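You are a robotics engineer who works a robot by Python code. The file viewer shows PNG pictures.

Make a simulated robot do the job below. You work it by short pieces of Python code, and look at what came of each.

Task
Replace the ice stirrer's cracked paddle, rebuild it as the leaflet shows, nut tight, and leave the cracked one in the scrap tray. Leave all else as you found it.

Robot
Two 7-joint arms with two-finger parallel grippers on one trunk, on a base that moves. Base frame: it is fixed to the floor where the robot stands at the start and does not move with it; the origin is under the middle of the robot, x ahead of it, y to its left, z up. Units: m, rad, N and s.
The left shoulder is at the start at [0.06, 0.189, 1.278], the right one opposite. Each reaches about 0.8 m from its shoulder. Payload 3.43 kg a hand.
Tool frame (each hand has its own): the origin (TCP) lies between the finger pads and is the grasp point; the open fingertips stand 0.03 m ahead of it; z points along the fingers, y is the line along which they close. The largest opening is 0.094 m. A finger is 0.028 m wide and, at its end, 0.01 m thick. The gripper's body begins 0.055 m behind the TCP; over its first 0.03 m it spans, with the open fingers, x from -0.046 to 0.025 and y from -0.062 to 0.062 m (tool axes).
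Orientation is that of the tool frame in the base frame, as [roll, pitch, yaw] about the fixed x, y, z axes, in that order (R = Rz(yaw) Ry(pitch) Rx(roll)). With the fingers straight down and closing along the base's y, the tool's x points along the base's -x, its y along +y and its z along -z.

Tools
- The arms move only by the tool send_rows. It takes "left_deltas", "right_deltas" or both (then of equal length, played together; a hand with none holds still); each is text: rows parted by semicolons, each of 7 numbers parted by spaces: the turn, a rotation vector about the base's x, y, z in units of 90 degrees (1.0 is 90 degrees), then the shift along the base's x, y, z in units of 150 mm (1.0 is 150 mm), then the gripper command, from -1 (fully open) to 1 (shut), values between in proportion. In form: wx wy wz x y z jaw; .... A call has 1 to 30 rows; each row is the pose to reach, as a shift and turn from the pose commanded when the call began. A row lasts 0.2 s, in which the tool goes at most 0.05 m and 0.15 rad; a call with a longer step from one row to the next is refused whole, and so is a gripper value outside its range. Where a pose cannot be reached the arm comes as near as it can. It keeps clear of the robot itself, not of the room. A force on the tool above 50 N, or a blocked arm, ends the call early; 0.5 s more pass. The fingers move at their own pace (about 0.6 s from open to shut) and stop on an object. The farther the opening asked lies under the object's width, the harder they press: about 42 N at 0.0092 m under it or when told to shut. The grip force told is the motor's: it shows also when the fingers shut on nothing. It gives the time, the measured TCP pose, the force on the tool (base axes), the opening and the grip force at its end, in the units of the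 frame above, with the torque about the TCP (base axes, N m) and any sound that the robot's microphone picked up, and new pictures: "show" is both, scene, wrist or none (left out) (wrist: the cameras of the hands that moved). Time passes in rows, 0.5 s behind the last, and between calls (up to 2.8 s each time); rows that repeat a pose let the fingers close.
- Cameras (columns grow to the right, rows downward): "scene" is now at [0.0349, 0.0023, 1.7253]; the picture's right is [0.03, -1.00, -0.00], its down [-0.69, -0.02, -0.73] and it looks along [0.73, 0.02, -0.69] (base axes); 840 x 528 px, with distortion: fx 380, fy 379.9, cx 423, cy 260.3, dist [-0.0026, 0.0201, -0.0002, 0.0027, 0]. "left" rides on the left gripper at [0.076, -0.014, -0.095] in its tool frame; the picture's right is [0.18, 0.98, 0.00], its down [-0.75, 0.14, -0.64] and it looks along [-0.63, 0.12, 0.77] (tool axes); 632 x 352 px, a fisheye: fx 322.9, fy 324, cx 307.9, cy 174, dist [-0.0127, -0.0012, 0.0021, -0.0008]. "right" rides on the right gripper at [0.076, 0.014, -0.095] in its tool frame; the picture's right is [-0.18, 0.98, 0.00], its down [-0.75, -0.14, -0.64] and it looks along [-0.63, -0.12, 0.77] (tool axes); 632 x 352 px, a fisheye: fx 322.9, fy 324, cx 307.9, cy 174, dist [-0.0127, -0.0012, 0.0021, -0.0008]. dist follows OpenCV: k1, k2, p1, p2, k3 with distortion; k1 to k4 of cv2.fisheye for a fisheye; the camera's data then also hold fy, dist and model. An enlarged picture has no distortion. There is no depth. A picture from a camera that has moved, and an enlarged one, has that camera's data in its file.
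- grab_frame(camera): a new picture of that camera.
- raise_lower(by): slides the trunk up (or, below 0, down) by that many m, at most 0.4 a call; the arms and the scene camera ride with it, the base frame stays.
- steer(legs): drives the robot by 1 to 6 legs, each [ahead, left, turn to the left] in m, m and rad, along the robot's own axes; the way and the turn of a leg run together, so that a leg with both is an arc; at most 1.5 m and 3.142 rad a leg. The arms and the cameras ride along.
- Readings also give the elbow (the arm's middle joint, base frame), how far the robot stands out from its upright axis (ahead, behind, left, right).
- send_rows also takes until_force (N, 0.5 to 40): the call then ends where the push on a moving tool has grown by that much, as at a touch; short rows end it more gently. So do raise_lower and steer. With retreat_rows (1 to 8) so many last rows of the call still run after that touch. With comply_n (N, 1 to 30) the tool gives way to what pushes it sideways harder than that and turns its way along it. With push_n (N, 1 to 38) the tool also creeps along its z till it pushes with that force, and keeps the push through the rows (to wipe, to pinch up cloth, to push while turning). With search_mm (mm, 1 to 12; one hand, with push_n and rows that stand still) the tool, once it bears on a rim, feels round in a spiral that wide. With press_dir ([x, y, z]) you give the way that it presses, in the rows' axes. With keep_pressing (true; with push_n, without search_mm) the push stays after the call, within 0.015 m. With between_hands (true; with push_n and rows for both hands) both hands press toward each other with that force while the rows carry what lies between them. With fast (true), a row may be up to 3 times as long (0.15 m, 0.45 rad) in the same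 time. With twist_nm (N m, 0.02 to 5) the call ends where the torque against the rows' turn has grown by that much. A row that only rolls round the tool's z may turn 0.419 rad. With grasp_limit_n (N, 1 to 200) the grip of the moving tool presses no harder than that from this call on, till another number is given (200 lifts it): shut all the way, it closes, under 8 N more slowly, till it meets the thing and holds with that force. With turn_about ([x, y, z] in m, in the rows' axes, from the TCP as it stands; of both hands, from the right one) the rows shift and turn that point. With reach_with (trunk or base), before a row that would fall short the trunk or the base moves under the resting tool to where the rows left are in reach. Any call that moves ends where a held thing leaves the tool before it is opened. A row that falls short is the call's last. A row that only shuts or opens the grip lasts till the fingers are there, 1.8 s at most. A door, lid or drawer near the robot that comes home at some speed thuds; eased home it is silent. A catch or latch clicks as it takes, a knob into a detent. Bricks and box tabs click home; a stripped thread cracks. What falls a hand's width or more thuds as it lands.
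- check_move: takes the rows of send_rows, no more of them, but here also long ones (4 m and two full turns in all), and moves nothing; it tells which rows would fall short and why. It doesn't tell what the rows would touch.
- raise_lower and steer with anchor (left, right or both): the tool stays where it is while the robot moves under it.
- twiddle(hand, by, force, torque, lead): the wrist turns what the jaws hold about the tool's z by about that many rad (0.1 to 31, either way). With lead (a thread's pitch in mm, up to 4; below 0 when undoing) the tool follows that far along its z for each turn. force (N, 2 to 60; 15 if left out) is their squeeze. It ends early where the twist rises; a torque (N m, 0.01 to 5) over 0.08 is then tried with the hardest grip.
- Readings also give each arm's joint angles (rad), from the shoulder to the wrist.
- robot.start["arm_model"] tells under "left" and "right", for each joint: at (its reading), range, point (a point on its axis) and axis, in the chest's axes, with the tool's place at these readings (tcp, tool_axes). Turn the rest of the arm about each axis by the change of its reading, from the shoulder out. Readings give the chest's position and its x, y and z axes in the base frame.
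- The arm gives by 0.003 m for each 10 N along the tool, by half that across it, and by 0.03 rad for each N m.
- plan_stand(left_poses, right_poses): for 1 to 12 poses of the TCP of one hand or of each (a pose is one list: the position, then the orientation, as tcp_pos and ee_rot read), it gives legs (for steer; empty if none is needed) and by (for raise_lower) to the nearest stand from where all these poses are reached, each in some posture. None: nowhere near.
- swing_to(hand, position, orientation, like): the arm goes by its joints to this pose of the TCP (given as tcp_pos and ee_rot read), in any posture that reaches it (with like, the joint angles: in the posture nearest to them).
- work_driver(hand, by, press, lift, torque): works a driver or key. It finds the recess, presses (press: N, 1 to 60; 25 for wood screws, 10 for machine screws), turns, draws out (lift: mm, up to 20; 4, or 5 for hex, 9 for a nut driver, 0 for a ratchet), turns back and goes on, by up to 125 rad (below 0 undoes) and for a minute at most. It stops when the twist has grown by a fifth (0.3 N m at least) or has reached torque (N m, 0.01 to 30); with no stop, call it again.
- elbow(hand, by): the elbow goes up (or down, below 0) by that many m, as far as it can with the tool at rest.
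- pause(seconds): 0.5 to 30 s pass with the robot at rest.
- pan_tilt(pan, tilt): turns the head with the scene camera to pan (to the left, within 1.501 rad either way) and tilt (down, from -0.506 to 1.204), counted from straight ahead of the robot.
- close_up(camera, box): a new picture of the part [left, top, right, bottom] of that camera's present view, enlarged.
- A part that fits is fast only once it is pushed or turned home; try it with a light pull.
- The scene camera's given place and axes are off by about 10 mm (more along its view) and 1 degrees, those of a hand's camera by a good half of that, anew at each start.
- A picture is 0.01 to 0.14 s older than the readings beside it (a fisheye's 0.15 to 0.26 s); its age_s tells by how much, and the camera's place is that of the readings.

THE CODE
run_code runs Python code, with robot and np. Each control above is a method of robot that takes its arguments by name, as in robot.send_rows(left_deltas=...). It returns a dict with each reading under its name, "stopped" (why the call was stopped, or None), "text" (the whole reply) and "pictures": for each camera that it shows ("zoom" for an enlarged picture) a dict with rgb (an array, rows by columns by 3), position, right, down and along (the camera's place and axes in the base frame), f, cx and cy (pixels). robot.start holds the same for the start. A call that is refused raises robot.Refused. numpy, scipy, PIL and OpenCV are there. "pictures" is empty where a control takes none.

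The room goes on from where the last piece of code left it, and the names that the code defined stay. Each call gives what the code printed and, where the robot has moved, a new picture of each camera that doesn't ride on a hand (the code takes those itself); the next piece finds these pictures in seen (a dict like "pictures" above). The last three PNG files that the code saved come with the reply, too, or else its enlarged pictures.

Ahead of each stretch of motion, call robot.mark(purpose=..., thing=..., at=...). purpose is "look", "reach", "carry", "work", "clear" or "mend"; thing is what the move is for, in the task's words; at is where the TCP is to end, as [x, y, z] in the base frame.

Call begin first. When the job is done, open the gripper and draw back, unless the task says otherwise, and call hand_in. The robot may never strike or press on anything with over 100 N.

Request:
begin()

```text
The code runs in /workdir/runs/start0.
clock: 0.0
left_tcp_pos: [0.3351, 0.1048, 1.1448]
left_ee_rot: [-3.141, -0.001, 3.141]
left_force: [0.0, -0.1, -0.1]
left_moment: [0.01, 0.0, 0.04]
left_gripper_width: 0.0941
left_finger_force: 0.1
left_joint angles: [-0.298, 0.099, 0.353, 2.145, 0.0, 0.543, 0.298]
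left_elbow: [0.1724, 0.1566, 1.5644]
right_tcp_pos: [0.3146, -0.1544, 1.1941]
right_ee_rot: [3.141, 0.001, -3.141]
right_force: [0.0, 0.4, 0.2]
right_moment: [0.0, 0.0, -0.01]
right_gripper_width: 0.0941
right_finger_force: 0.1
right_joint angles: [-0.138, -0.047, 0.234, 2.26, 0.0, 0.693, 0.138]
right_elbow: [0.1181, -0.1798, 1.5845]
trunk travel left (down, up): [-0.85, 0.14]
robot x, y, heading: [-0.0002, 0.0001, -0.003]
stands out: [0.385, 0.23, 0.271, 0.263]
chest position: [0.0005, -0.0003, 1.2774]
chest axes: [[1.0, 0.0, -0.0008], [0.0, 1.0, 0.0001], [0.0008, -0.0001, 1.0]]
head pan, tilt: [0.028, 0.757]
at 0 s; pictures: scene
```

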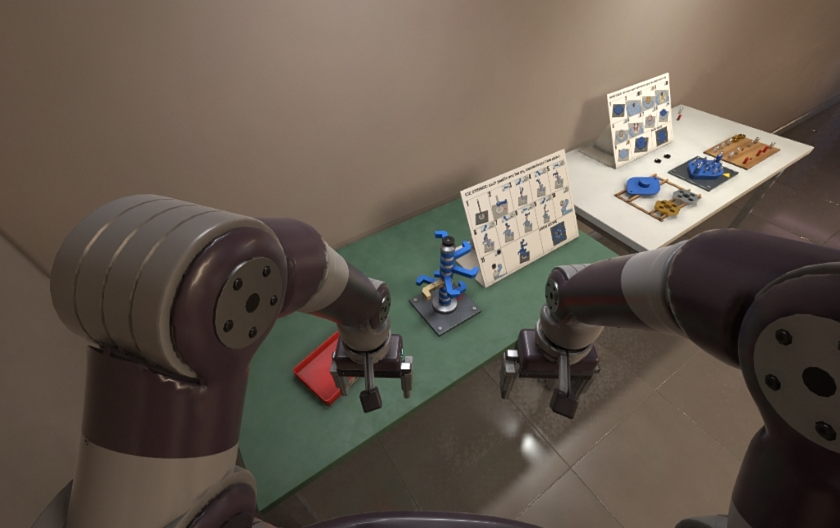

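```python
from PIL import Image
import json
def save(p,name):
    Image.fromarray(p['rgb']).save(name)
print(robot.start.keys())
print({k:v for k,v in robot.start['pictures']['scene'].items() if k!='rgb'})
print(robot.start['arm_model'])
r=robot.close_up(camera='scene',box=[450,140,600,295]); save(r['pictures']['zoom'],'a.png'); print(r['text'])
r=robot.close_up(camera='scene',box=[390,220,510,345]); save(r['pictures']['zoom'],'b.png')
r=robot.close_up(camera='scene',box=[230,270,430,450]); save(r['pictures']['zoom'],'c.png')
```

```text
dict_keys(['stopped', 'text', 'clock', 'left_tcp_pos', 'left_ee_rot', 'left_force', 'left_moment', 'left_gripper_width', 'left_finger_force', 'left_joint angles', 'left_elbow', 'right_tcp_pos', 'right_ee_rot', 'right_force', 'right_moment', 'right_gripper_width', 'right_finger_force', 'right_joint angles', 'right_elbow', 'trunk travel left (down, up)', 'robot x, y, heading', 'stands out', 'chest position', 'chest axes', 'head pan, tilt', 'pictures', 'arm_model'])
{'position': array([0.0349, 0.0023, 1.7253]), 'right': array([ 2.790e-02, -9.996e-01, -2.000e-04]), 'down': array([-0.6879, -0.0191, -0.7255]), 'along': array([ 0.7253,  0.0204, -0.6882]), 'f': 380.0, 'cx': 423.0, 'cy': 260.3, 'fy': 379.9, 'dist': array([-0.0026,  0.0201, -0.0002,  0.0027,  0.    ]), 'model': 'radial', 'age_s': 0.028}
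{'left': {'at': [-0.29863, 0.10018, 0.35256, 2.14588, 0.0, 0.54297, 0.29863], 'range': [[-2.25147, 2.25147], [-0.31416, 2.70526], [-0.45379, 1.65806], [0.03491, 2.56563], [-2.86234, 2.86234], [-2.00713, 0.95993], [-3.00197, 3.00197]], 'point': [[0.0591, 0.189, -0.0996], [0.059, 0.189, 0.0004], [0.074, 0.1844, 0.1584], [0.1701, 0.1548, 0.2861], [0.2413, 0.1329, 0.23], [0.3322, 0.1049, 0.0726], [0.3323, 0.1049, 0.0026]], 'axis': [[-0.0008, 0.0001, 1.0], [0.2941, 0.9558, 0.0001], [0.2941, 0.9558, 0.0001], [0.2941, 0.9558, 0.0001], [-0.4946, 0.1521, 0.8557], [0.2942, 0.9557, 0.0001], [-0.0008, 0.0001, 1.0]], 'slides': [False, False, False, False, False, False, False], 'tcp': [0.3324, 0.1049, -0.1324], 'tool_axes': [[-1.0, 0.0, -0.0008], [0.0, 1.0, -0.0001], [0.0008, -0.0001, -1.0]]}, 'right': {'at': [-0.13736, -0.0466, 0.23387, 2.26072, 0.0, 0.69342, 0.13736], 'range': [[-2.25147, 2.25147], [-0.31416, 2.70526], [-0.45379, 1.65806], [0.03491, 2.56563], [-2.86234, 2.86234], [-2.00713, 0.95993], [-3.00197, 3.00197]], 'point': [[0.0591, -0.1887, -0.0995], [0.059, -0.1886, 0.0005], [0.0515, -0.1896, 0.1591], [0.1145, -0.1809, 0.3086], [0.1957, -0.1697, 0.2643], [0.3123, -0.1536, 0.123], [0.3124, -0.1536, 0.053]], 'axis': [[0.0008, -0.0001, -1.0], [-0.137, 0.9906, -0.0003], [-0.137, 0.9906, -0.0003], [-0.137, 0.9906, -0.0003], [0.6339, 0.0875, -0.7684], [-0.137, 0.9906, -0.0003], [0.0009, -0.0002, -1.0]], 'slides': [False, False, False, False, False, False, False], 'tcp': [0.3125, -0.1536, -0.082], 'tool_axes': [[-1.0, -0.0001, -0.0009], [-0.0001, 1.0, -0.0002], [0.0009, -0.0002, -1.0]]}}
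3.39 times; it has an f, cx and cy of its own
at 0 s; pictures: a.png, b.png, c.png
```

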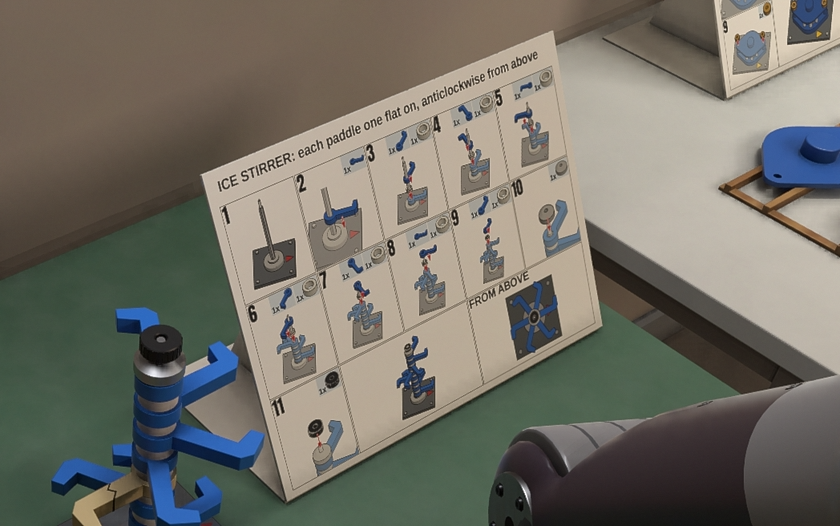

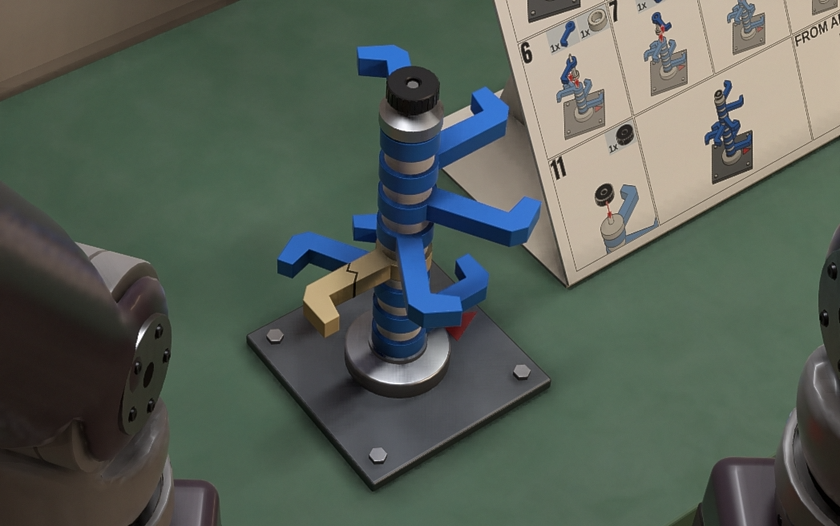

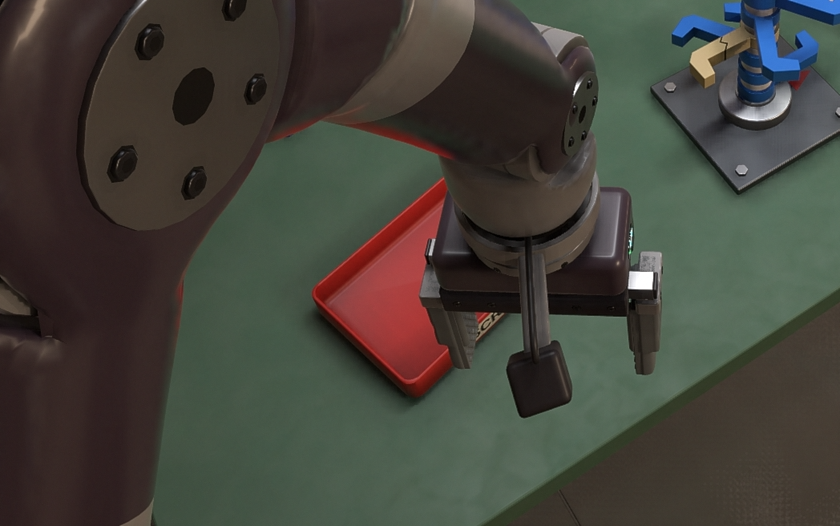

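```python
r=robot.close_up(camera='scene',box=[460,160,540,235]); save(r['pictures']['zoom'],'a.png'); print(r['text'])
r=robot.close_up(camera='scene',box=[505,150,585,225]); save(r['pictures']['zoom'],'b.png')
r=robot.close_up(camera='scene',box=[465,210,585,290]); save(r['pictures']['zoom'],'c.png')
```

```text
7.00 times; it has an f, cx and cy of its own
at 0 s; pictures: a.png, b.png, c.png
```

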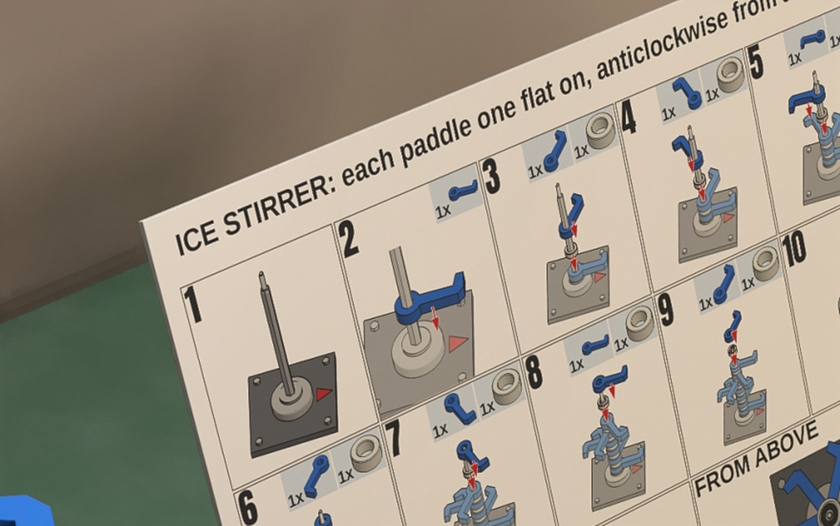

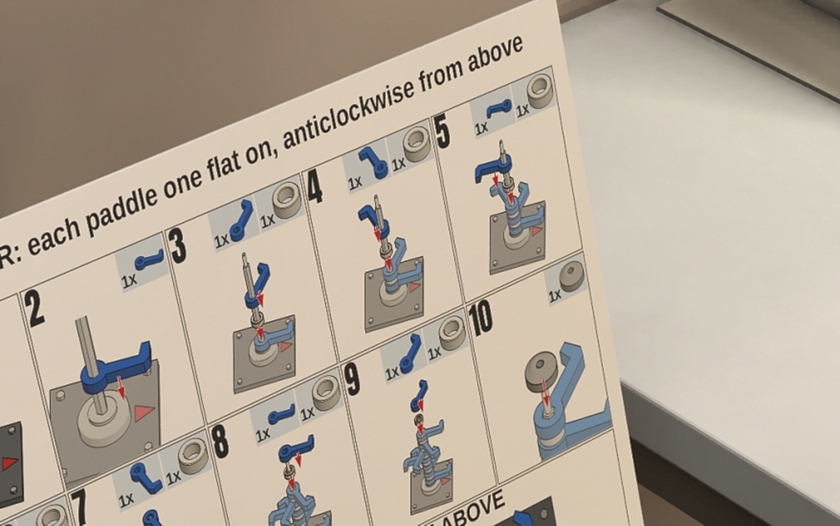

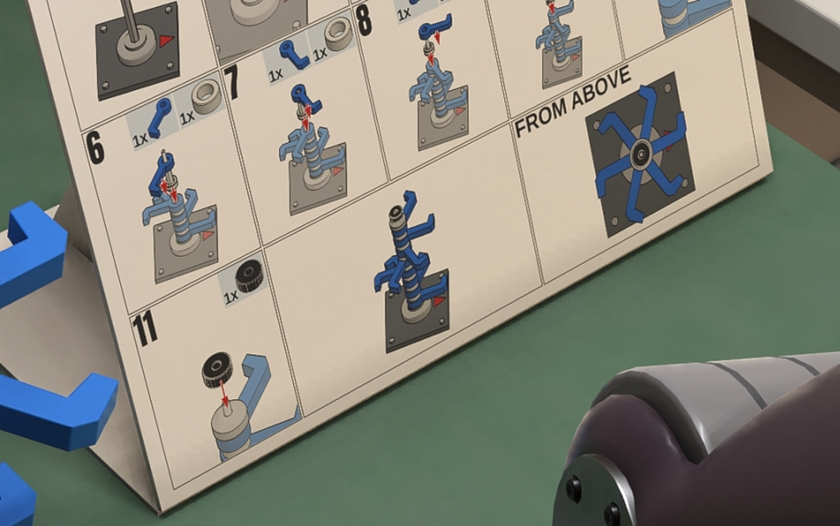

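```python
r=robot.grab_frame(camera='left'); L0=r['pictures']['left']; save(L0,'a.png'); print({k:v for k,v in L0.items() if k!='rgb'})
r=robot.grab_frame(camera='right'); R0=r['pictures']['right']; save(R0,'b.png'); print({k:v for k,v in R0.items() if k!='rgb'})
```

```text
{'position': array([0.2572, 0.0909, 1.2392]), 'right': array([-0.1834,  0.983 , -0.0013]), 'down': array([0.754 , 0.1415, 0.6415]), 'along': array([ 0.6309,  0.1166, -0.7672]), 'f': 322.9, 'cx': 307.9, 'cy': 174.0, 'fy': 324.0, 'dist': array([-0.0127, -0.0012,  0.0021, -0.0008]), 'model': 'fisheye', 'age_s': 0.203}
{'position': array([ 0.237 , -0.1398,  1.2908]), 'right': array([0.1838, 0.9829, 0.0018]), 'down': array([ 0.7534, -0.142 ,  0.642 ]), 'along': array([ 0.6314, -0.1166, -0.7666]), 'f': 322.9, 'cx': 307.9, 'cy': 174.0, 'fy': 324.0, 'dist': array([-0.0127, -0.0012,  0.0021, -0.0008]), 'model': 'fisheye', 'age_s': 0.226}
at 0 s; pictures: a.png, b.png
```

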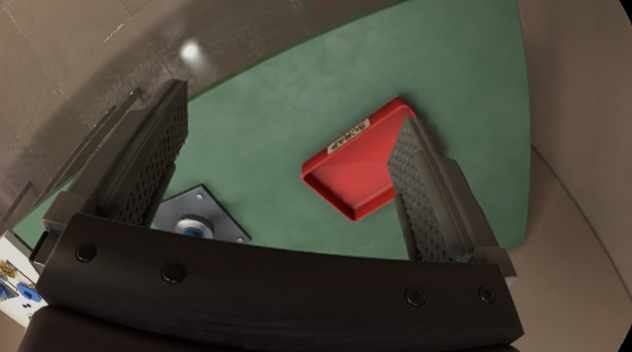

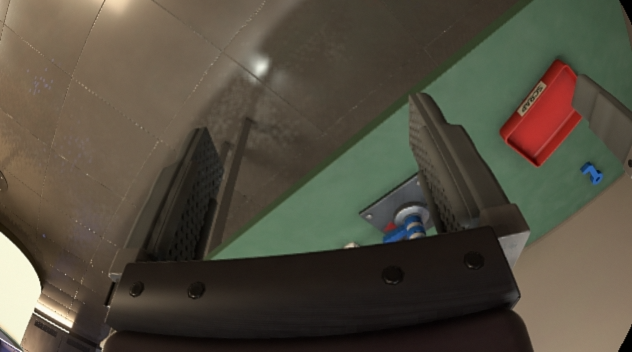

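```python
import cv2
def K(p): return np.array([[p['f'],0,p['cx']],[0,p.get('fy',p['f']),p['cy']],[0,0,1.]])
def Rm(p): return np.array([p['right'],p['down'],p['along']],float).T
def ray(p,u,v):
    pt=np.array([[[u,v]]],float)
    m=p.get('model',None)
    if m=='fisheye':
        xy=cv2.fisheye.undistortPoints(pt,K(p),np.array(p['dist'],float))[0,0]
    elif m=='radial':
        xy=cv2.undistortPoints(pt,K(p),np.array(p['dist'],float))[0,0]
    else:
        xy=np.array([(u-p['cx'])/p['f'],(v-p['cy'])/p.get('fy',p['f'])])
    d=Rm(p)@np.array([xy[0],xy[1],1.]); return np.array(p['position'],float),d/np.linalg.norm(d)
def proj(p,X):
    X=np.atleast_2d(np.array(X,float)); c=(X-np.array(p['position']))@Rm(p)
    m=p.get('model',None)
    if m=='fisheye':
        uv=cv2.fisheye.projectPoints(c.reshape(-1,1,3),np.zeros(3),np.zeros(3),K(p),np.array(p['dist'],float))[0].reshape(-1,2)
    elif m=='radial':
        uv=cv2.projectPoints(c.reshape(-1,1,3),np.zeros(3),np.zeros(3),K(p),np.array(p['dist'],float))[0].reshape(-1,2)
    else:
        uv=np.c_[p['f']*c[:,0]/c[:,2]+p['cx'],p.get('fy',p['f'])*c[:,1]/c[:,2]+p['cy']]
    return uv
def onz(p,u,v,z):
    o,d=ray(p,u,v); return o+d*(z-o[2])/d[2]
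def tri(*obs):
    A=np.zeros((3,3));b=np.zeros(3)
    rs=[ray(*o) for o in obs]
    for o,d in rs:
        M=np.eye(3)-np.outer(d,d);A+=M;b+=M@o
    X=np.linalg.solve(A,b)
    return X,[float(np.linalg.norm(np.cross(X-o,d))) for o,d in rs]
def meta(p): return {k:v for k,v in p.items() if k!='rgb'}
np.set_printoptions(precision=4,suppress=True,linewidth=150)
S0=robot.start['pictures']['scene']
Zs=robot.close_up(camera='scene',box=[390,220,510,345])['pictures']['zoom']; print(meta(Zs))
ZR=robot.close_up(camera='right',box=[480,40,632,200])['pictures']['zoom']; save(ZR,'a.png'); print(meta(ZR))
ZR2=robot.close_up(camera='right',box=[340,160,460,250])['pictures']['zoom']; save(ZR2,'b.png')
ZL=robot.close_up(camera='left',box=[140,170,270,250])['pictures']['zoom']; save(ZL,'c.png')
```

```text
{'position': array([0.0349, 0.0023, 1.7253]), 'right': array([ 0.0279, -0.9996, -0.0002]), 'down': array([-0.6879, -0.0191, -0.7255]), 'along': array([ 0.7253,  0.0204, -0.6882]), 'f': 1597.0, 'cx': 306.9, 'cy': 169.6, 'age_s': 0.028}
{'position': array([ 0.237 , -0.1398,  1.2908]), 'right': array([0.1838, 0.9829, 0.0018]), 'down': array([ 0.7534, -0.142 ,  0.642 ]), 'along': array([ 0.6314, -0.1166, -0.7666]), 'f': 512.7, 'cx': -304.8, 'cy': 475.5, 'age_s': 0.226}
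at 0 s; pictures: a.png, b.png, c.png
```

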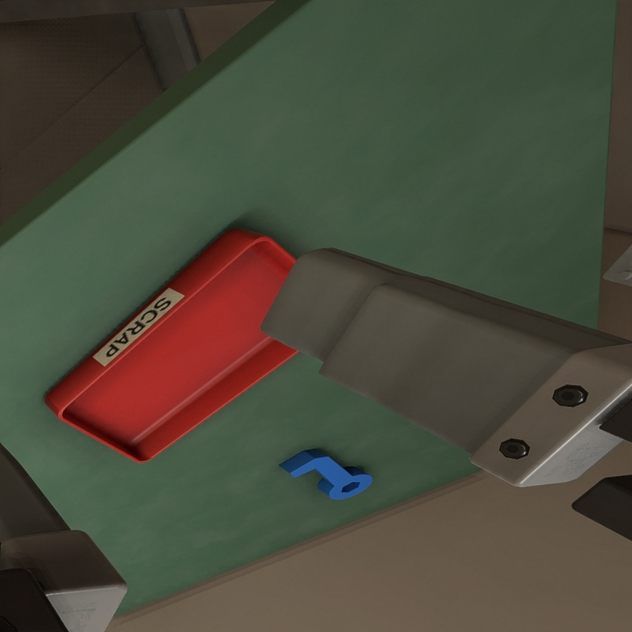

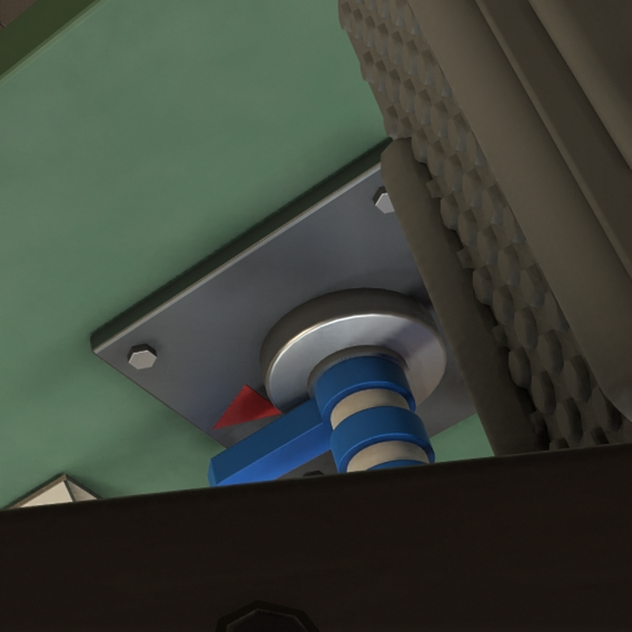

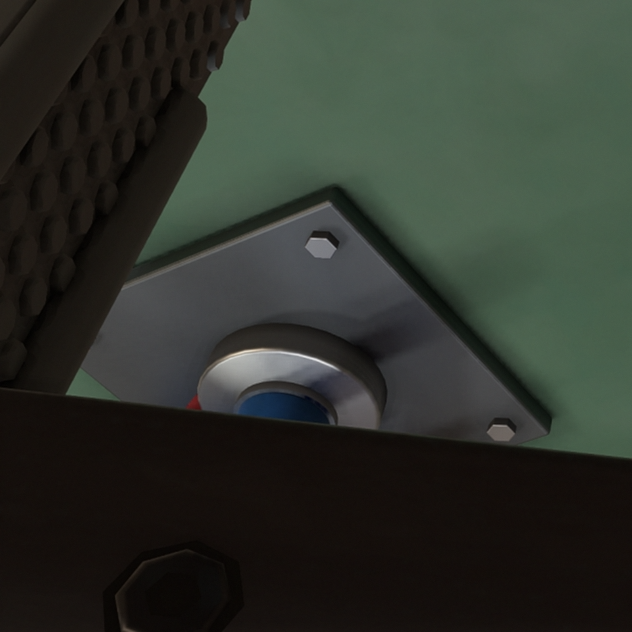

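```python
bn=tri((Zs,378,455),(ZL,321,245),(ZR2,385,201)); print(bn)
bl=tri((Zs,275,336),(ZL,501,431)); print(bl)
br=tri((Zs,521,371),(ZR2,142,356)); print(br)
print(tri((ZL,321,245),(ZR2,385,201)))
z=bn[0][2]
for n,uv in dict(l=(275,336),n=(378,455),r=(521,371)).items(): print(n,onz(Zs,*uv,z))
for n,uv in dict(corner_near=(278,512),edge_far=(590,265),edge_mid=(470,375),leaf_l=(485,287),leaf_r=(579,234),tray_l=(293,375),tray_n=(329,406),tablec=(613,254),back1=(340,246),back2=(455,200)).items(): print(n,onz(S0,*uv,z-0.012))
print('spare',onz(ZR,350,487,z),onz(ZR,285,465,z))
```

```text
(array([ 0.6445, -0.0188,  0.8769]), [0.015066434210270813, 0.006849857581606332, 0.01009315696525413])
(array([0.8099, 0.0477, 0.8188]), [0.00015029367565584247, 0.0001502936756558345])
(array([ 0.7247, -0.1142,  0.872 ]), [0.013830153117580608, 0.013830153117580369])
(array([ 0.6259, -0.0152,  0.8862]), [0.000625050500082799, 0.0006250505000828453])
l [0.7603 0.0449 0.8769]
n [ 0.661  -0.0262  0.8769]
r [ 0.7337 -0.1239  0.8769]
corner_near [0.2266 0.2894 0.8649]
edge_far [ 0.9344 -0.5128  0.8649]
edge_mid [ 0.5291 -0.1007  0.8649]
leaf_l [ 0.8282 -0.1651  0.8649]
leaf_r [ 1.0921 -0.5197  0.8649]
tray_l [0.5162 0.3414 0.8649]
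tray_n [0.4391 0.2347 0.8649]
tablec [ 0.9896 -0.6042  0.8649]
back1 [1.005  0.3146 0.8649]
back2 [ 1.2911 -0.0887  0.8649]
spare [0.7243 0.4869 0.8769] [0.6773 0.4014 0.8769]
at 0 s; pictures: none, as the robot has not moved
```

```python
import time
Z1=robot.close_up(camera='scene',box=[415,226,485,276])['pictures']['zoom']; save(Z1,'a.png'); print(meta(Z1))
Z2=robot.close_up(camera='scene',box=[410,266,485,321])['pictures']['zoom']; save(Z2,'b.png'); print(meta(Z2))
Z3=robot.close_up(camera='right',box=[150,20,420,270])['pictures']['zoom']; save(Z3,'c.png')
```

```text
{'position': array([0.0349, 0.0023, 1.7253]), 'right': array([ 0.0279, -0.9996, -0.0002]), 'down': array([-0.6879, -0.0191, -0.7255]), 'along': array([ 0.7253,  0.0204, -0.6882]), 'f': 3994.0, 'cx': 136.8, 'cy': 360.5, 'age_s': 0.028}
{'position': array([0.0349, 0.0023, 1.7253]), 'right': array([ 0.0279, -0.9996, -0.0002]), 'down': array([-0.6879, -0.0191, -0.7255]), 'along': array([ 0.7253,  0.0204, -0.6882]), 'f': 3631.4, 'cx': 186.3, 'cy': -54.8, 'age_s': 0.028}
at 0 s; pictures: a.png, b.png, c.png
```

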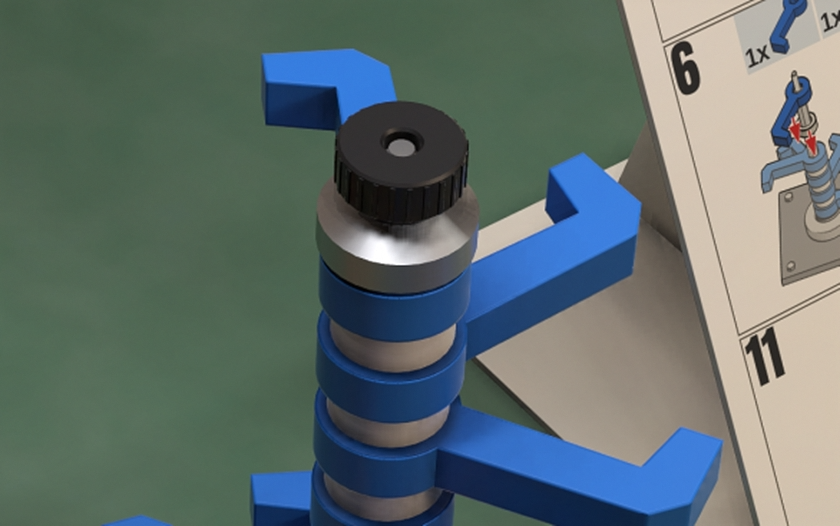

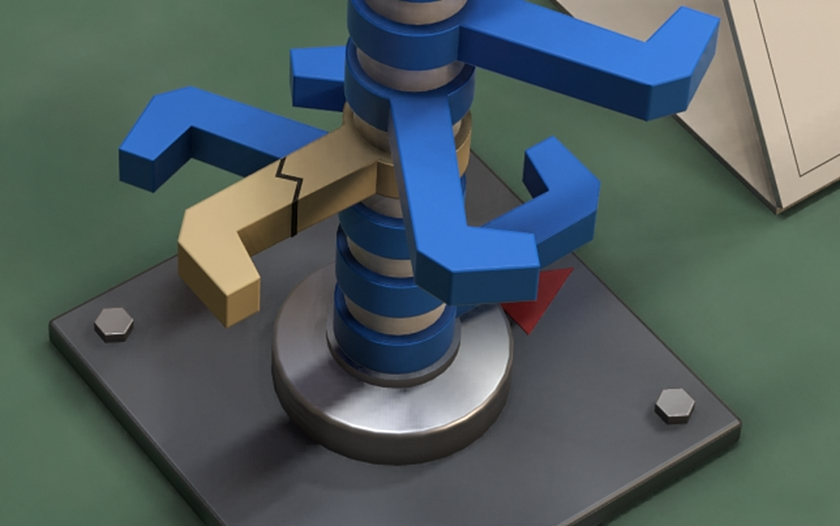

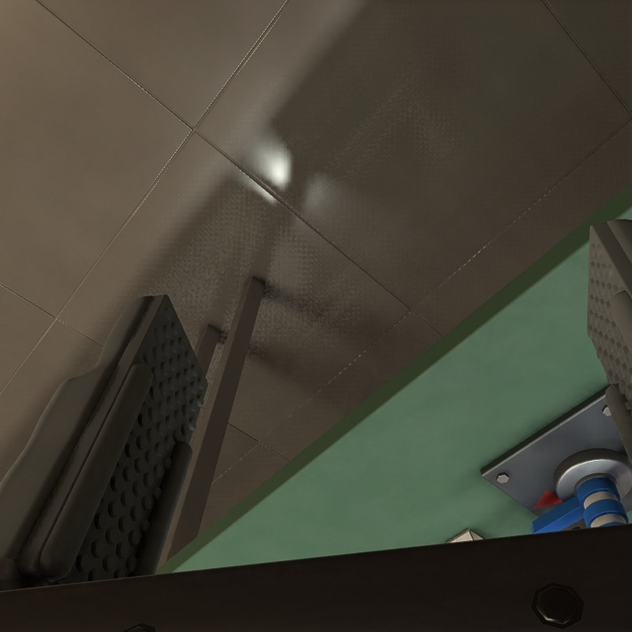

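```python
z=0.877
bl_=onz(Z2,113,321,z); br_=onz(Z2,675,402,z); bn_=onz(Zs,378,455,z)
ax=(bl_+br_)/2; print(ax, np.linalg.norm(bl_-bn_),np.linalg.norm(br_-bn_),np.degrees(np.arctan2(*(bl_-bn_)[[1,0]])),np.degrees(np.arctan2(*(br_-bn_)[[1,0]])))
def hz(p,u,v,ax,rad=0):
    o,d=ray(p,u,v); dist=np.linalg.norm(ax[:2]-o[:2])-rad
    t=dist/np.linalg.norm(d[:2]); return o+d*t
print('nut top',hz(Z1,402,142,ax))
dep=lambda p,X:(X-p['position'])@p['along']
X=hz(Z1,402,142,ax); s=dep(Z1,X)/Z1['f']; print('nut dia',134*s,'cap dia',163*s,'hub',152*s*1.02,'spacer',127*s*1.03,'stud',28*s)
for n,(u,v,r_) in dict(nut_fronttop=(401,186,.014),nut_frontbot=(400,224,.014),cap_top=(396,265,.017),cap_bot=(395,292,.017),p8top=(395,297,.016),p8bot=(394,340,.016),p7top=(392,383,.016),p7bot=(391,422,.016),p6top=(388,458,.016),p6bot=(388,496,.016)).items(): print(n,hz(Z1,u,v,ax,r_))
for n,(u,v,r_) in dict(p1top=(396,345,.016),p1bot=(396,374,.016),p2top=(398,288,.016),p2bot=(398,317,.016),p3top=(398,229,.016),p3bot=(398,260,.016),p6top=(410,38,.016),p6bot=(410,68,.016)).items(): print(n,hz(Z2,u,v,ax,r_))
```

```text
[ 0.7477 -0.0397  0.877 ] 0.12312510418106011 0.12252063509212621 35.46669367438399 -53.328867681723715
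nut top [ 0.7477 -0.0396  1.1209]
nut dia 0.03127284274603669 cap dia 0.03804084602689538 hub 0.03618314581601141 spacer 0.030528362385142237 stud 0.006534623857380802
nut_fronttop [ 0.7337 -0.0391  1.1194]
nut_frontbot [ 0.7337 -0.0394  1.1077]
cap_top [ 0.7307 -0.0389  1.0975]
cap_bot [ 0.7307 -0.039   1.0889]
p8top [ 0.7317 -0.0392  1.0864]
p8bot [ 0.7317 -0.0395  1.0725]
p7top [ 0.7317 -0.0397  1.0583]
p7bot [ 0.7316 -0.04    1.0452]
p6top [ 0.7317 -0.0398  1.0328]
p6bot [ 0.7316 -0.0404  1.0196]
p1top [ 0.7317 -0.0399  0.9035]
p1bot [ 0.7316 -0.0404  0.8902]
p2top [ 0.7317 -0.0395  0.9288]
p2bot [ 0.7316 -0.04    0.9161]
p3top [ 0.7317 -0.0385  0.9542]
p3bot [ 0.7317 -0.039   0.941 ]
p6top [ 0.7317 -0.0386  1.0311]
p6bot [ 0.7317 -0.0391  1.0196]
at 0 s; pictures: none, as the robot has not moved
```

```python
F1=robot.close_up(camera='right',box=[370,80,530,240])['pictures']['zoom']; save(F1,'a.png'); print(meta(F1))
F2=robot.close_up(camera='left',box=[360,100,520,270])['pictures']['zoom']; save(F2,'b.png'); print(meta(F2))
F3=robot.close_up(camera='scene',box=[480,320,620,430])['pictures']['zoom']; save(F3,'c.png')
```

```text
{'position': array([ 0.237 , -0.1398,  1.2908]), 'right': array([0.1838, 0.9829, 0.0018]), 'down': array([ 0.7534, -0.142 ,  0.642 ]), 'along': array([ 0.6314, -0.1166, -0.7666]), 'f': 947.5, 'cx': -184.7, 'cy': 369.4, 'age_s': 0.226}
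{'position': array([0.2572, 0.0909, 1.2392]), 'right': array([-0.1834,  0.983 , -0.0013]), 'down': array([0.754 , 0.1415, 0.6415]), 'along': array([ 0.6309,  0.1166, -0.7672]), 'f': 979.7, 'cx': -159.9, 'cy': 272.7, 'age_s': 0.203}
at 0 s; pictures: a.png, b.png, c.png
```

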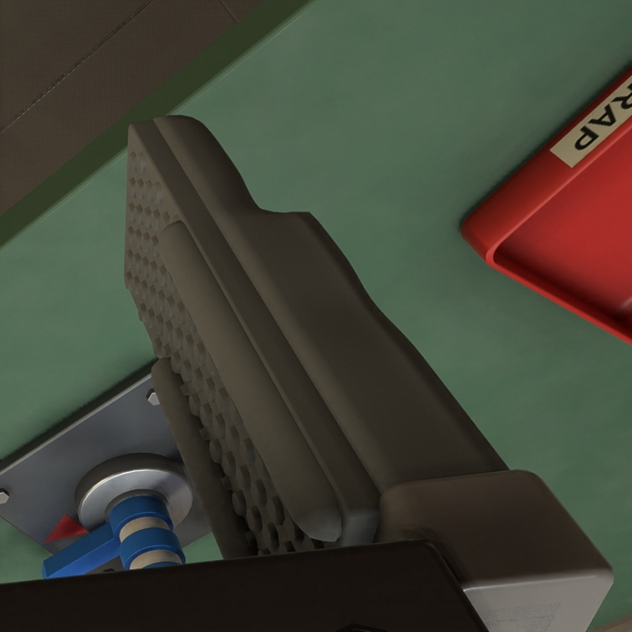

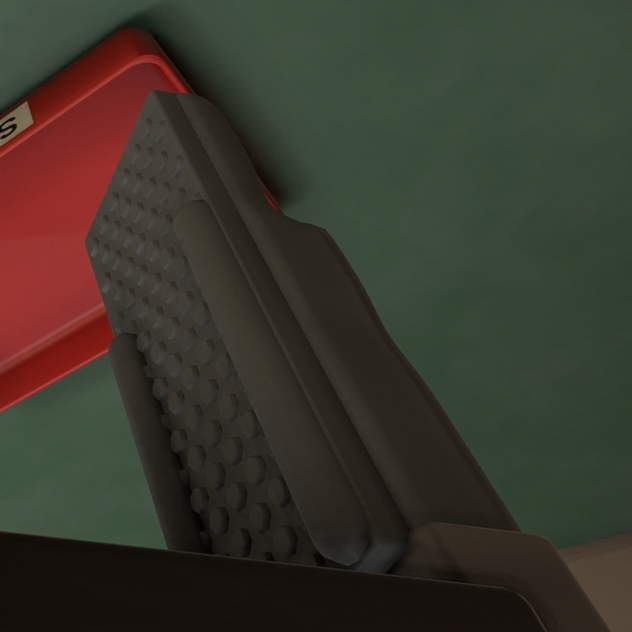

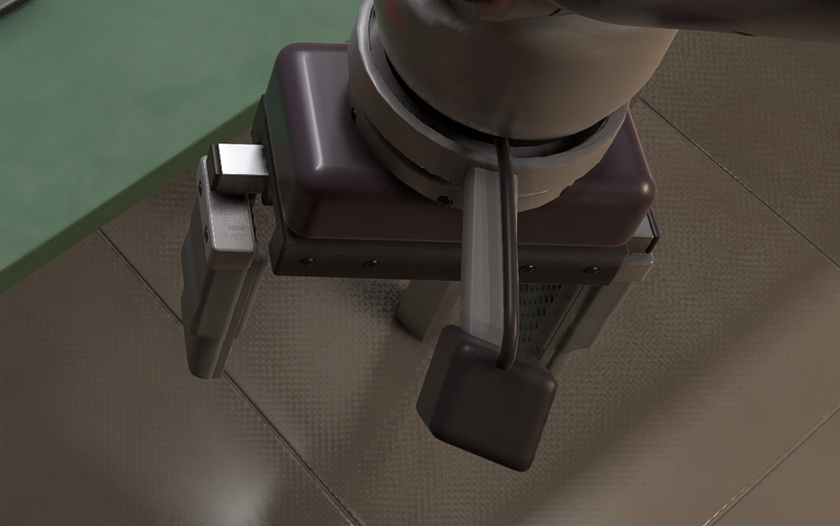

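```python
from scipy.spatial.transform import Rotation as Rot
from scipy.optimize import least_squares
def pose(r,h): return np.array(r[h+'_tcp_pos'],float),Rot.from_euler('xyz',r[h+'_ee_rot']).as_matrix()
def ontool(p,u,v,P,R,axis,val):
    o,d=ray(p,u,v); o=R.T@(o-P); d=R.T@d; return o+d*(val-o[axis])/d[axis]
P,R=pose(robot.start,'left')
for uv in [(152,91),(85,243),(190,203),(122,335),(340,565)]: print(ontool(F2,*uv,P,R,1,0.047))
print('cam in tool',R.T@(L0['position']-P), R.T@Rm(L0))
P,R=pose(robot.start,'right')
for uv in [(130,125),(125,280)]: print(ontool(F1,*uv,P,R,1,0.047))
print('cam in tool',R.T@(R0['position']-P))
print('leg',onz(F3,415,325,0),onz(Z3,256,283,0),onz(Z3,214,328,0))
AM=robot.start['arm_model']
def fk(h,q):
    m=AM[h]; R=np.eye(3); t=np.zeros(3); pts=[]
    for i in range(7):
        a=np.array(m['axis'][i]);a=a/np.linalg.norm(a);p=np.array(m['point'][i]); pts.append(R@p+t)
        Ri=Rot.from_rotvec(a*(q[i]-m['at'][i])).as_matrix()
        t=R@(p-Ri@p)+t; R=R@Ri
    return R@np.array(m['tcp'])+t, R@np.array(m['tool_axes']).T, np.array(pts)
print(fk('left',AM['left']['at'])[:2])
def ik(h,P,R,q0=None):
    rg=np.array(AM[h]['range']); q0=np.array(AM[h]['at'] if q0 is None else q0)
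    def f(q):
        p,r,_=fk(h,q); return np.r_[(p-P)*100,Rot.from_matrix(r@R.T).as_rotvec()*20,0.02*(q-q0)]
    s=least_squares(f,np.clip(q0,rg[:,0]+.06,rg[:,1]-.06),bounds=(rg[:,0]+.05,rg[:,1]-.05))
    e=f(s.x); return s.x,np.linalg.norm(e[:3])*10,np.degrees(np.linalg.norm(e[3:6])/20)
def toolR(az,tilt):
    # az: heading of approach (deg), tilt from straight down (deg); camera on the near/under side
    return (Rot.from_euler('z',az,degrees=True)*Rot.from_euler('y',-tilt,degrees=True)).as_matrix()@np.diag([-1.,1,-1])
print(toolR(0,45))
```

```text
[0.0126 0.047  0.0394]
[-0.0177  0.047   0.0393]
[0.0098 0.047  0.0138]
[-0.0154  0.047   0.0139]
[ 0.0076  0.047  -0.0412]
cam in tool [ 0.078  -0.014  -0.0943] [[ 0.184  -0.7533 -0.6316]
 [ 0.9829  0.1416  0.1174]
 [ 0.0009 -0.6423  0.7665]]
[0.0121 0.047  0.0258]
[-0.0146  0.047   0.0262]
cam in tool [ 0.0775  0.0147 -0.0968]
leg [ 0.9673 -0.5824 -0.    ] [ 0.9295 -0.5499  0.    ] [ 1.0302 -0.6872  0.    ]
(array([ 0.3324,  0.1049, -0.1324]), array([[-1.    ,  0.    ,  0.0008],
       [ 0.    ,  1.    , -0.0001],
       [-0.0008, -0.0001, -1.    ]]))
[[-0.7071  0.      0.7071]
 [ 0.      1.      0.    ]
 [-0.7071  0.     -0.7071]]
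at 0 s; pictures: none, as the robot has not moved
```

```python
print('left end',onz(L0,519,5,.868),onz(L0,530,130,.868),onz(L0,525,243,.868),'front',onz(L0,195,97,.868),onz(L0,400,3,.868))
print('tray',[onz(L0,*uv,.89) for uv in [(303,175),(353,220),(402,99)]])
A=np.array([0.74,-0.035]); hd=np.radians(37); U=np.array([np.cos(hd),np.sin(hd)]); V=np.array([-U[1],U[0]])
def T2(u,v): return A+u*U+v*V
def uv_(p): return np.array([(np.array(p[:2])-A)@U,(np.array(p[:2])-A)@V])
print('left end v',uv_(onz(L0,530,130,.868)),'tray',[uv_(onz(L0,*uv,.89)) for uv in [(303,175),(353,220),(402,99)]], 'spare',uv_(onz(ZR,350,487,.88)),uv_(onz(ZR,318,455,.88)))
print('leaflet',uv_(onz(S0,485,287,.866)),uv_(onz(S0,579,234,.866)),'edge',uv_(onz(S0,470,375,.866)),uv_(onz(S0,278,512,.866)))
def test(stand,h,poses):
    x,y,th,zc=stand; Rb=Rot.from_euler('z',th,degrees=True).as_matrix()
    for n,(u,v,z,az,tilt) in poses.items():
        Rt=toolR(37+az,tilt); c=np.r_[T2(u,v),z]; P=c-Rt@np.array([0.009 if tilt else 0,0,0.025])
        q,ep,er=ik(h,Rb.T@(P-[x,y,zc]),Rb.T@Rt)
        print(f'{n:10s}',np.round(q,2),round(ep,1),round(er,1))
poses=dict(nut=(0,0,1.114,-30,0),nutup=(0,0,1.14,-30,0),p4=(0,0,.975,-70,45),p4up=(0,0,1.14,-70,45),p4b=(0,0,.975,-90,45),p4bup=(0,0,1.14,-90,45),p5=(0,0,1.0,-30,45),p5up=(0,0,1.14,-30,45),p6=(0,0,1.03,10,45),p6up=(0,0,1.14,10,45),p6b=(0,0,1.03,30,45),p6bup=(0,0,1.14,30,45),spare=(.305,.43,.875,0,45),tray=(0.02,.33,.89,-70,45),t1=(-.15,.1,.875,-30,45),t2=(.15,.15,.875,-30,45))
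for st in [(*T2(-.48,.12),0,1.278),(*T2(-.48,.12),10,1.25)]:
    print(st); test(st,'left',poses)
```

```text
left end [0.2392 0.3595 0.868 ] [0.4072 0.4794 0.868 ] [0.6743 0.6822 0.868 ] front [ 0.4602 -0.0233  0.868 ] [0.2939 0.2041 0.868 ]
tray [array([0.5474, 0.1375, 0.89  ]), array([0.6263, 0.2338, 0.89  ]), array([0.4051, 0.2358, 0.89  ])]
left end v [0.0438 0.6111] tray [array([-0.05  ,  0.2536]), array([0.0709, 0.2831]), array([-0.1045,  0.4178])] spare [0.2959 0.4247] [0.2165 0.4107]
leaflet [-0.0085 -0.1562] [-0.0112 -0.5977] edge [-0.2084  0.0749] [-0.2151  0.5679]
(np.float64(0.28443715239905365), np.float64(-0.228034949907308), 0, 1.278)
nut        [ 0.01  0.43  0.25  1.75 -0.    0.72  0.11] 0.0 0.0
nutup      [ 0.01  0.39  0.22  1.74 -0.    0.79  0.11] 0.0 0.0
p4         [ 0.32  0.63  0.67  1.88 -0.87 -0.81 -0.04] 0.0 0.0
p4up       [ 0.32  0.28  0.25  2.26 -1.28 -0.62  0.49] 0.0 0.0
p4b        [ 0.4   0.81  0.4   1.86 -1.39 -0.77  0.09] 0.0 0.0
p4bup      [ 0.4   0.41  0.18  2.1  -1.79 -0.78  0.65] 0.0 0.0
p5         [-0.06  0.39  0.87  1.94  0.18 -0.84  0.01] 0.0 0.0
p5up       [-0.06  0.04  0.52  2.25  0.3  -0.46 -0.14] 0.0 0.0
p6         [-0.36 -0.08  1.54  1.18 -1.41  0.73  2.4 ] 0.0 0.0
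p6up       [-0.36 -0.2   1.14  1.54 -1.24  0.76  2.17] 0.0 0.0
p6b        [-0.4   0.35  1.    1.35 -1.17  0.87  2.55] 0.0 0.0
p6bup      [-0.4   0.5   0.14  1.98 -1.11  0.91  2.45] 0.0 0.0
spare      [ 1.04  1.61 -0.06  0.96 -1.2  -0.3   0.9 ] 0.0 0.0
tray       [ 1.35  1.19  0.25  1.59 -2.02 -0.83  0.14] 0.0 0.0
t1         [-0.39  0.73  1.49  1.62  0.36 -1.42  0.32] 0.0 0.0
t2         [ 0.62  1.04  0.59  1.49 -0.51 -0.77  0.01] 0.0 0.0
(np.float64(0.28443715239905365), np.float64(-0.228034949907308), 10, 1.25)
nut        [-0.18  0.5   0.17  1.6   0.    0.87  0.13] 0.0 0.0
nutup      [-0.18  0.65 -0.21  1.8   0.    0.91  0.13] 0.5 0.3
p4         [ 0.09  0.62  0.54  1.89 -0.91 -0.73  0.1 ] 0.0 0.0
p4up       [ 0.09  0.31  0.14  2.18 -1.44 -0.56  0.74] 0.0 0.0
p4b        [ 0.17  0.79  0.31  1.84 -1.47 -0.75  0.28] 0.0 0.0
p4bup      [ 0.17  0.42  0.13  2.   -1.89 -0.79  0.86] 0.0 0.0
p5         [-0.26  0.39  0.72  1.94  0.22 -0.7  -0.03] 0.0 0.0
p5up       [-0.26  0.14  0.32  2.21  0.45 -0.34 -0.28] 0.0 0.0
p6         [-0.52  0.05  1.31  1.22 -1.35  0.73  2.31] 0.0 0.0
p6up       [-0.52 -0.03  0.89  1.55 -1.18  0.78  2.08] 0.0 0.0
p6b        [-0.55  0.45  0.78  1.38 -1.11  0.91  2.44] 0.0 0.0
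p6bup      [-0.54  0.66 -0.22  2.05 -1.06  0.91  2.31] 3.4 2.5
spare      [ 0.8   1.57 -0.09  0.98 -1.28 -0.24  1.03] 0.0 0.0
tray       [ 1.08  1.1   0.26  1.65 -1.96 -0.83  0.18] 0.0 0.0
t1         [-0.51  0.56  1.41  1.74  0.33 -1.31  0.25] 0.0 0.0
t2         [ 0.38  0.99  0.54  1.5  -0.49 -0.68  0.07] 0.0 0.0
at 0 s; pictures: none, as the robot has not moved
```

```python
robot.mark(purpose='reach',thing='ice stirrer',at=[0.617,-0.125,1.145])
r=robot.steer(legs=[[0.282,-0.229,0.0]]); print(r['text'])
robot.mark(purpose='look',thing='ice stirrer',at=[0.617,-0.125,1.145])
r=robot.pan_tilt(pan=0.5,tilt=0.95); print(r['text']); last=r
S1=r['pictures']['scene']; print(meta(S1))
g=robot.grab_frame(camera='left'); L1=g['pictures']['left']; save(L1,'a.png'); print(meta(L1))
```

```text
clock: 2.8
left_tcp_pos: [0.6119, -0.1215, 1.144]
left_ee_rot: [3.141, -0.001, -3.127]
left_force: [-0.1, -0.3, 0.2]
left_moment: [0.0, 0.03, 0.01]
left_gripper_width: 0.0941
left_finger_force: 0.0
left_joint angles: [-0.298, 0.101, 0.353, 2.145, 0.0, 0.545, 0.298]
left_elbow: [0.4483, -0.0745, 1.5658]
right_tcp_pos: [0.5951, -0.382, 1.1944]
right_ee_rot: [-3.14, -0.003, -3.127]
right_force: [-0.1, -0.1, -0.4]
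right_moment: [-0.06, 0.02, 0.02]
right_gripper_width: 0.0941
right_finger_force: 0.1
right_joint angles: [-0.136, -0.047, 0.234, 2.26, 0.0, 0.696, 0.136]
right_elbow: [0.3968, -0.4132, 1.5867]
trunk travel left (down, up): [-0.85, 0.14]
robot x, y, heading: [0.2797, -0.233, 0.021]
stands out: [0.387, 0.238, 0.27, 0.264]
chest position: [0.2803, -0.2326, 1.2778]
chest axes: [[0.9999, 0.0158, -0.0016], [-0.0158, 0.9999, 0.0007], [0.0017, -0.0007, 1.0]]
head pan, tilt: [0.028, 0.757]
clock: 4.1
left_tcp_pos: [0.611, -0.1217, 1.1452]
left_ee_rot: [-3.141, -0.001, -3.127]
left_force: [-0.5, 0.4, 0.3]
left_moment: [0.0, -0.01, -0.01]
left_gripper_width: 0.0941
left_finger_force: 0.1
left_joint angles: [-0.298, 0.099, 0.353, 2.145, 0.0, 0.545, 0.298]
left_elbow: [0.4466, -0.072, 1.5649]
right_tcp_pos: [0.5949, -0.3807, 1.1949]
right_ee_rot: [-3.14, -0.001, -3.127]
right_force: [0.2, 0.9, 0.8]
right_moment: [-0.03, 0.0, 0.0]
right_gripper_width: 0.0941
right_finger_force: 0.1
right_joint angles: [-0.136, -0.047, 0.234, 2.26, 0.0, 0.696, 0.136]
right_elbow: [0.3968, -0.4132, 1.5867]
trunk travel left (down, up): [-0.85, 0.14]
robot x, y, heading: [0.2797, -0.233, 0.021]
stands out: [0.385, 0.238, 0.271, 0.263]
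chest position: [0.2797, -0.2321, 1.2779]
chest axes: [[0.9999, 0.0159, -0.0008], [-0.0159, 0.9999, 0.0002], [0.0008, -0.0002, 1.0]]
head pan, tilt: [0.497, 0.949]
{'position': array([ 0.291 , -0.1929,  1.7085]), 'right': array([ 0.4917, -0.8708, -0.0005]), 'down': array([-0.7087, -0.3998, -0.5812]), 'along': array([ 0.5059,  0.2862, -0.8137]), 'f': 380.0, 'cx': 423.0, 'cy': 260.3, 'fy': 379.9, 'dist': array([-0.0026,  0.0201, -0.0002,  0.0027,  0.    ]), 'model': 'radial', 'age_s': 0.026}
{'position': array([ 0.5345, -0.1362,  1.2397]), 'right': array([-0.1992,  0.98  , -0.0007]), 'down': array([0.752 , 0.1532, 0.6412]), 'along': array([ 0.6284,  0.1272, -0.7674]), 'f': 322.9, 'cx': 307.9, 'cy': 174.0, 'fy': 324.0, 'dist': array([-0.0127, -0.0012,  0.0021, -0.0008]), 'model': 'fisheye', 'age_s': 0.201}
at 4 s; pictures: scene, a.png
```

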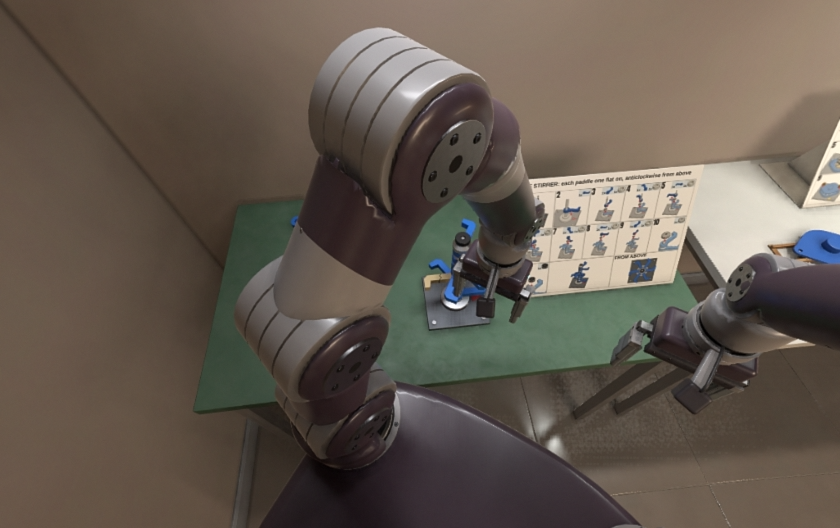

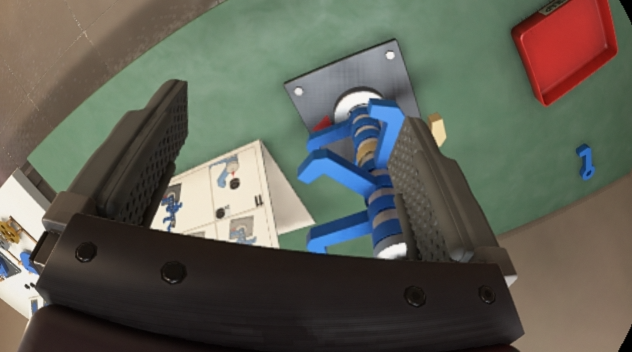

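```python
def zoom(cam,box,name=None):
    p=robot.close_up(camera=cam,box=[int(round(b)) for b in box])['pictures']['zoom']
    if name: save(p,name)
    return p
Za=zoom('left',[270,25,460,265],'a.png'); Zb=zoom('scene',[400,210,520,340],'b.png'); Zc=zoom('scene',[545,240,680,300],'c.png')
```

```text
at 4 s; pictures: a.png, b.png, c.png
```

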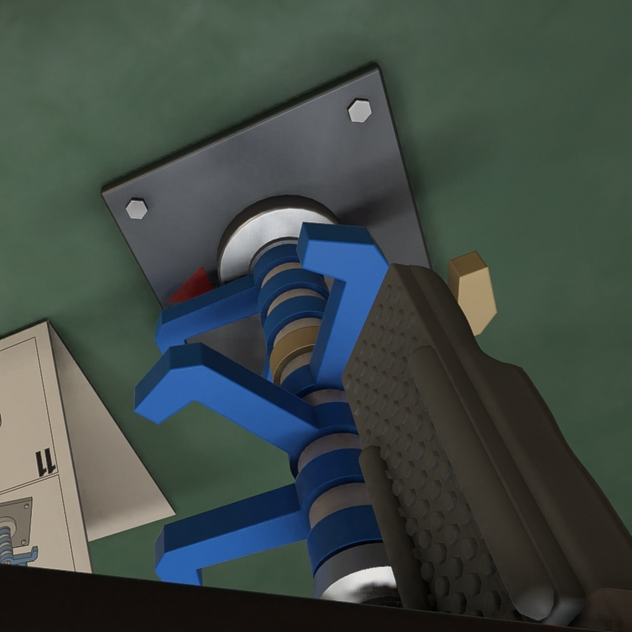

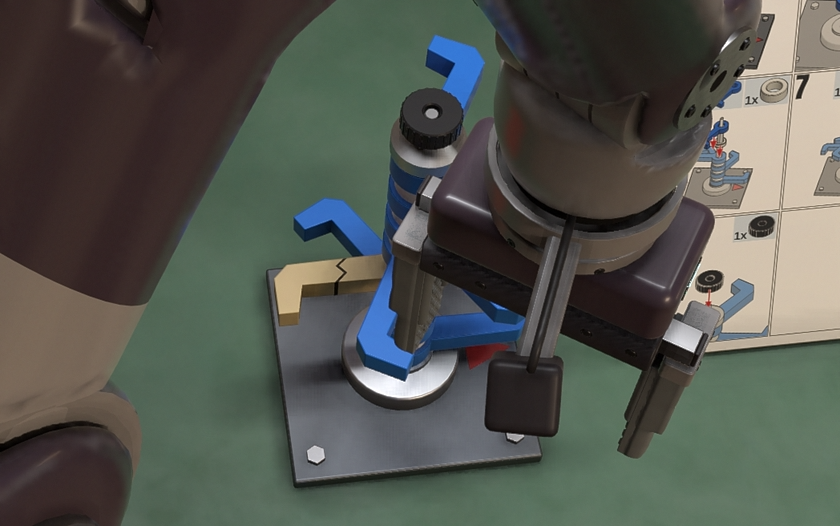

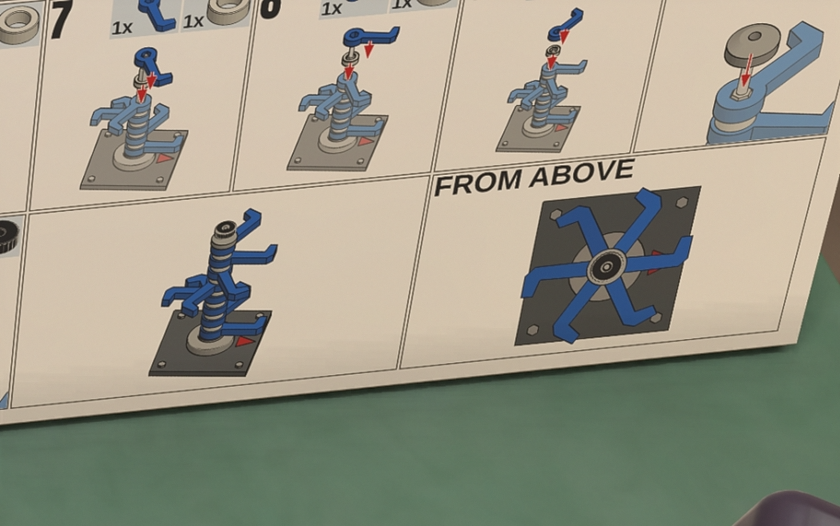

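```python
Fa=zoom('left',[140,65,225,160],'a.png'); Fb=zoom('left',[365,100,450,190],'b.png'); Fc=zoom('left',[500,0,632,200],'c.png')
```

```text
at 4 s; pictures: a.png, b.png, c.png
```

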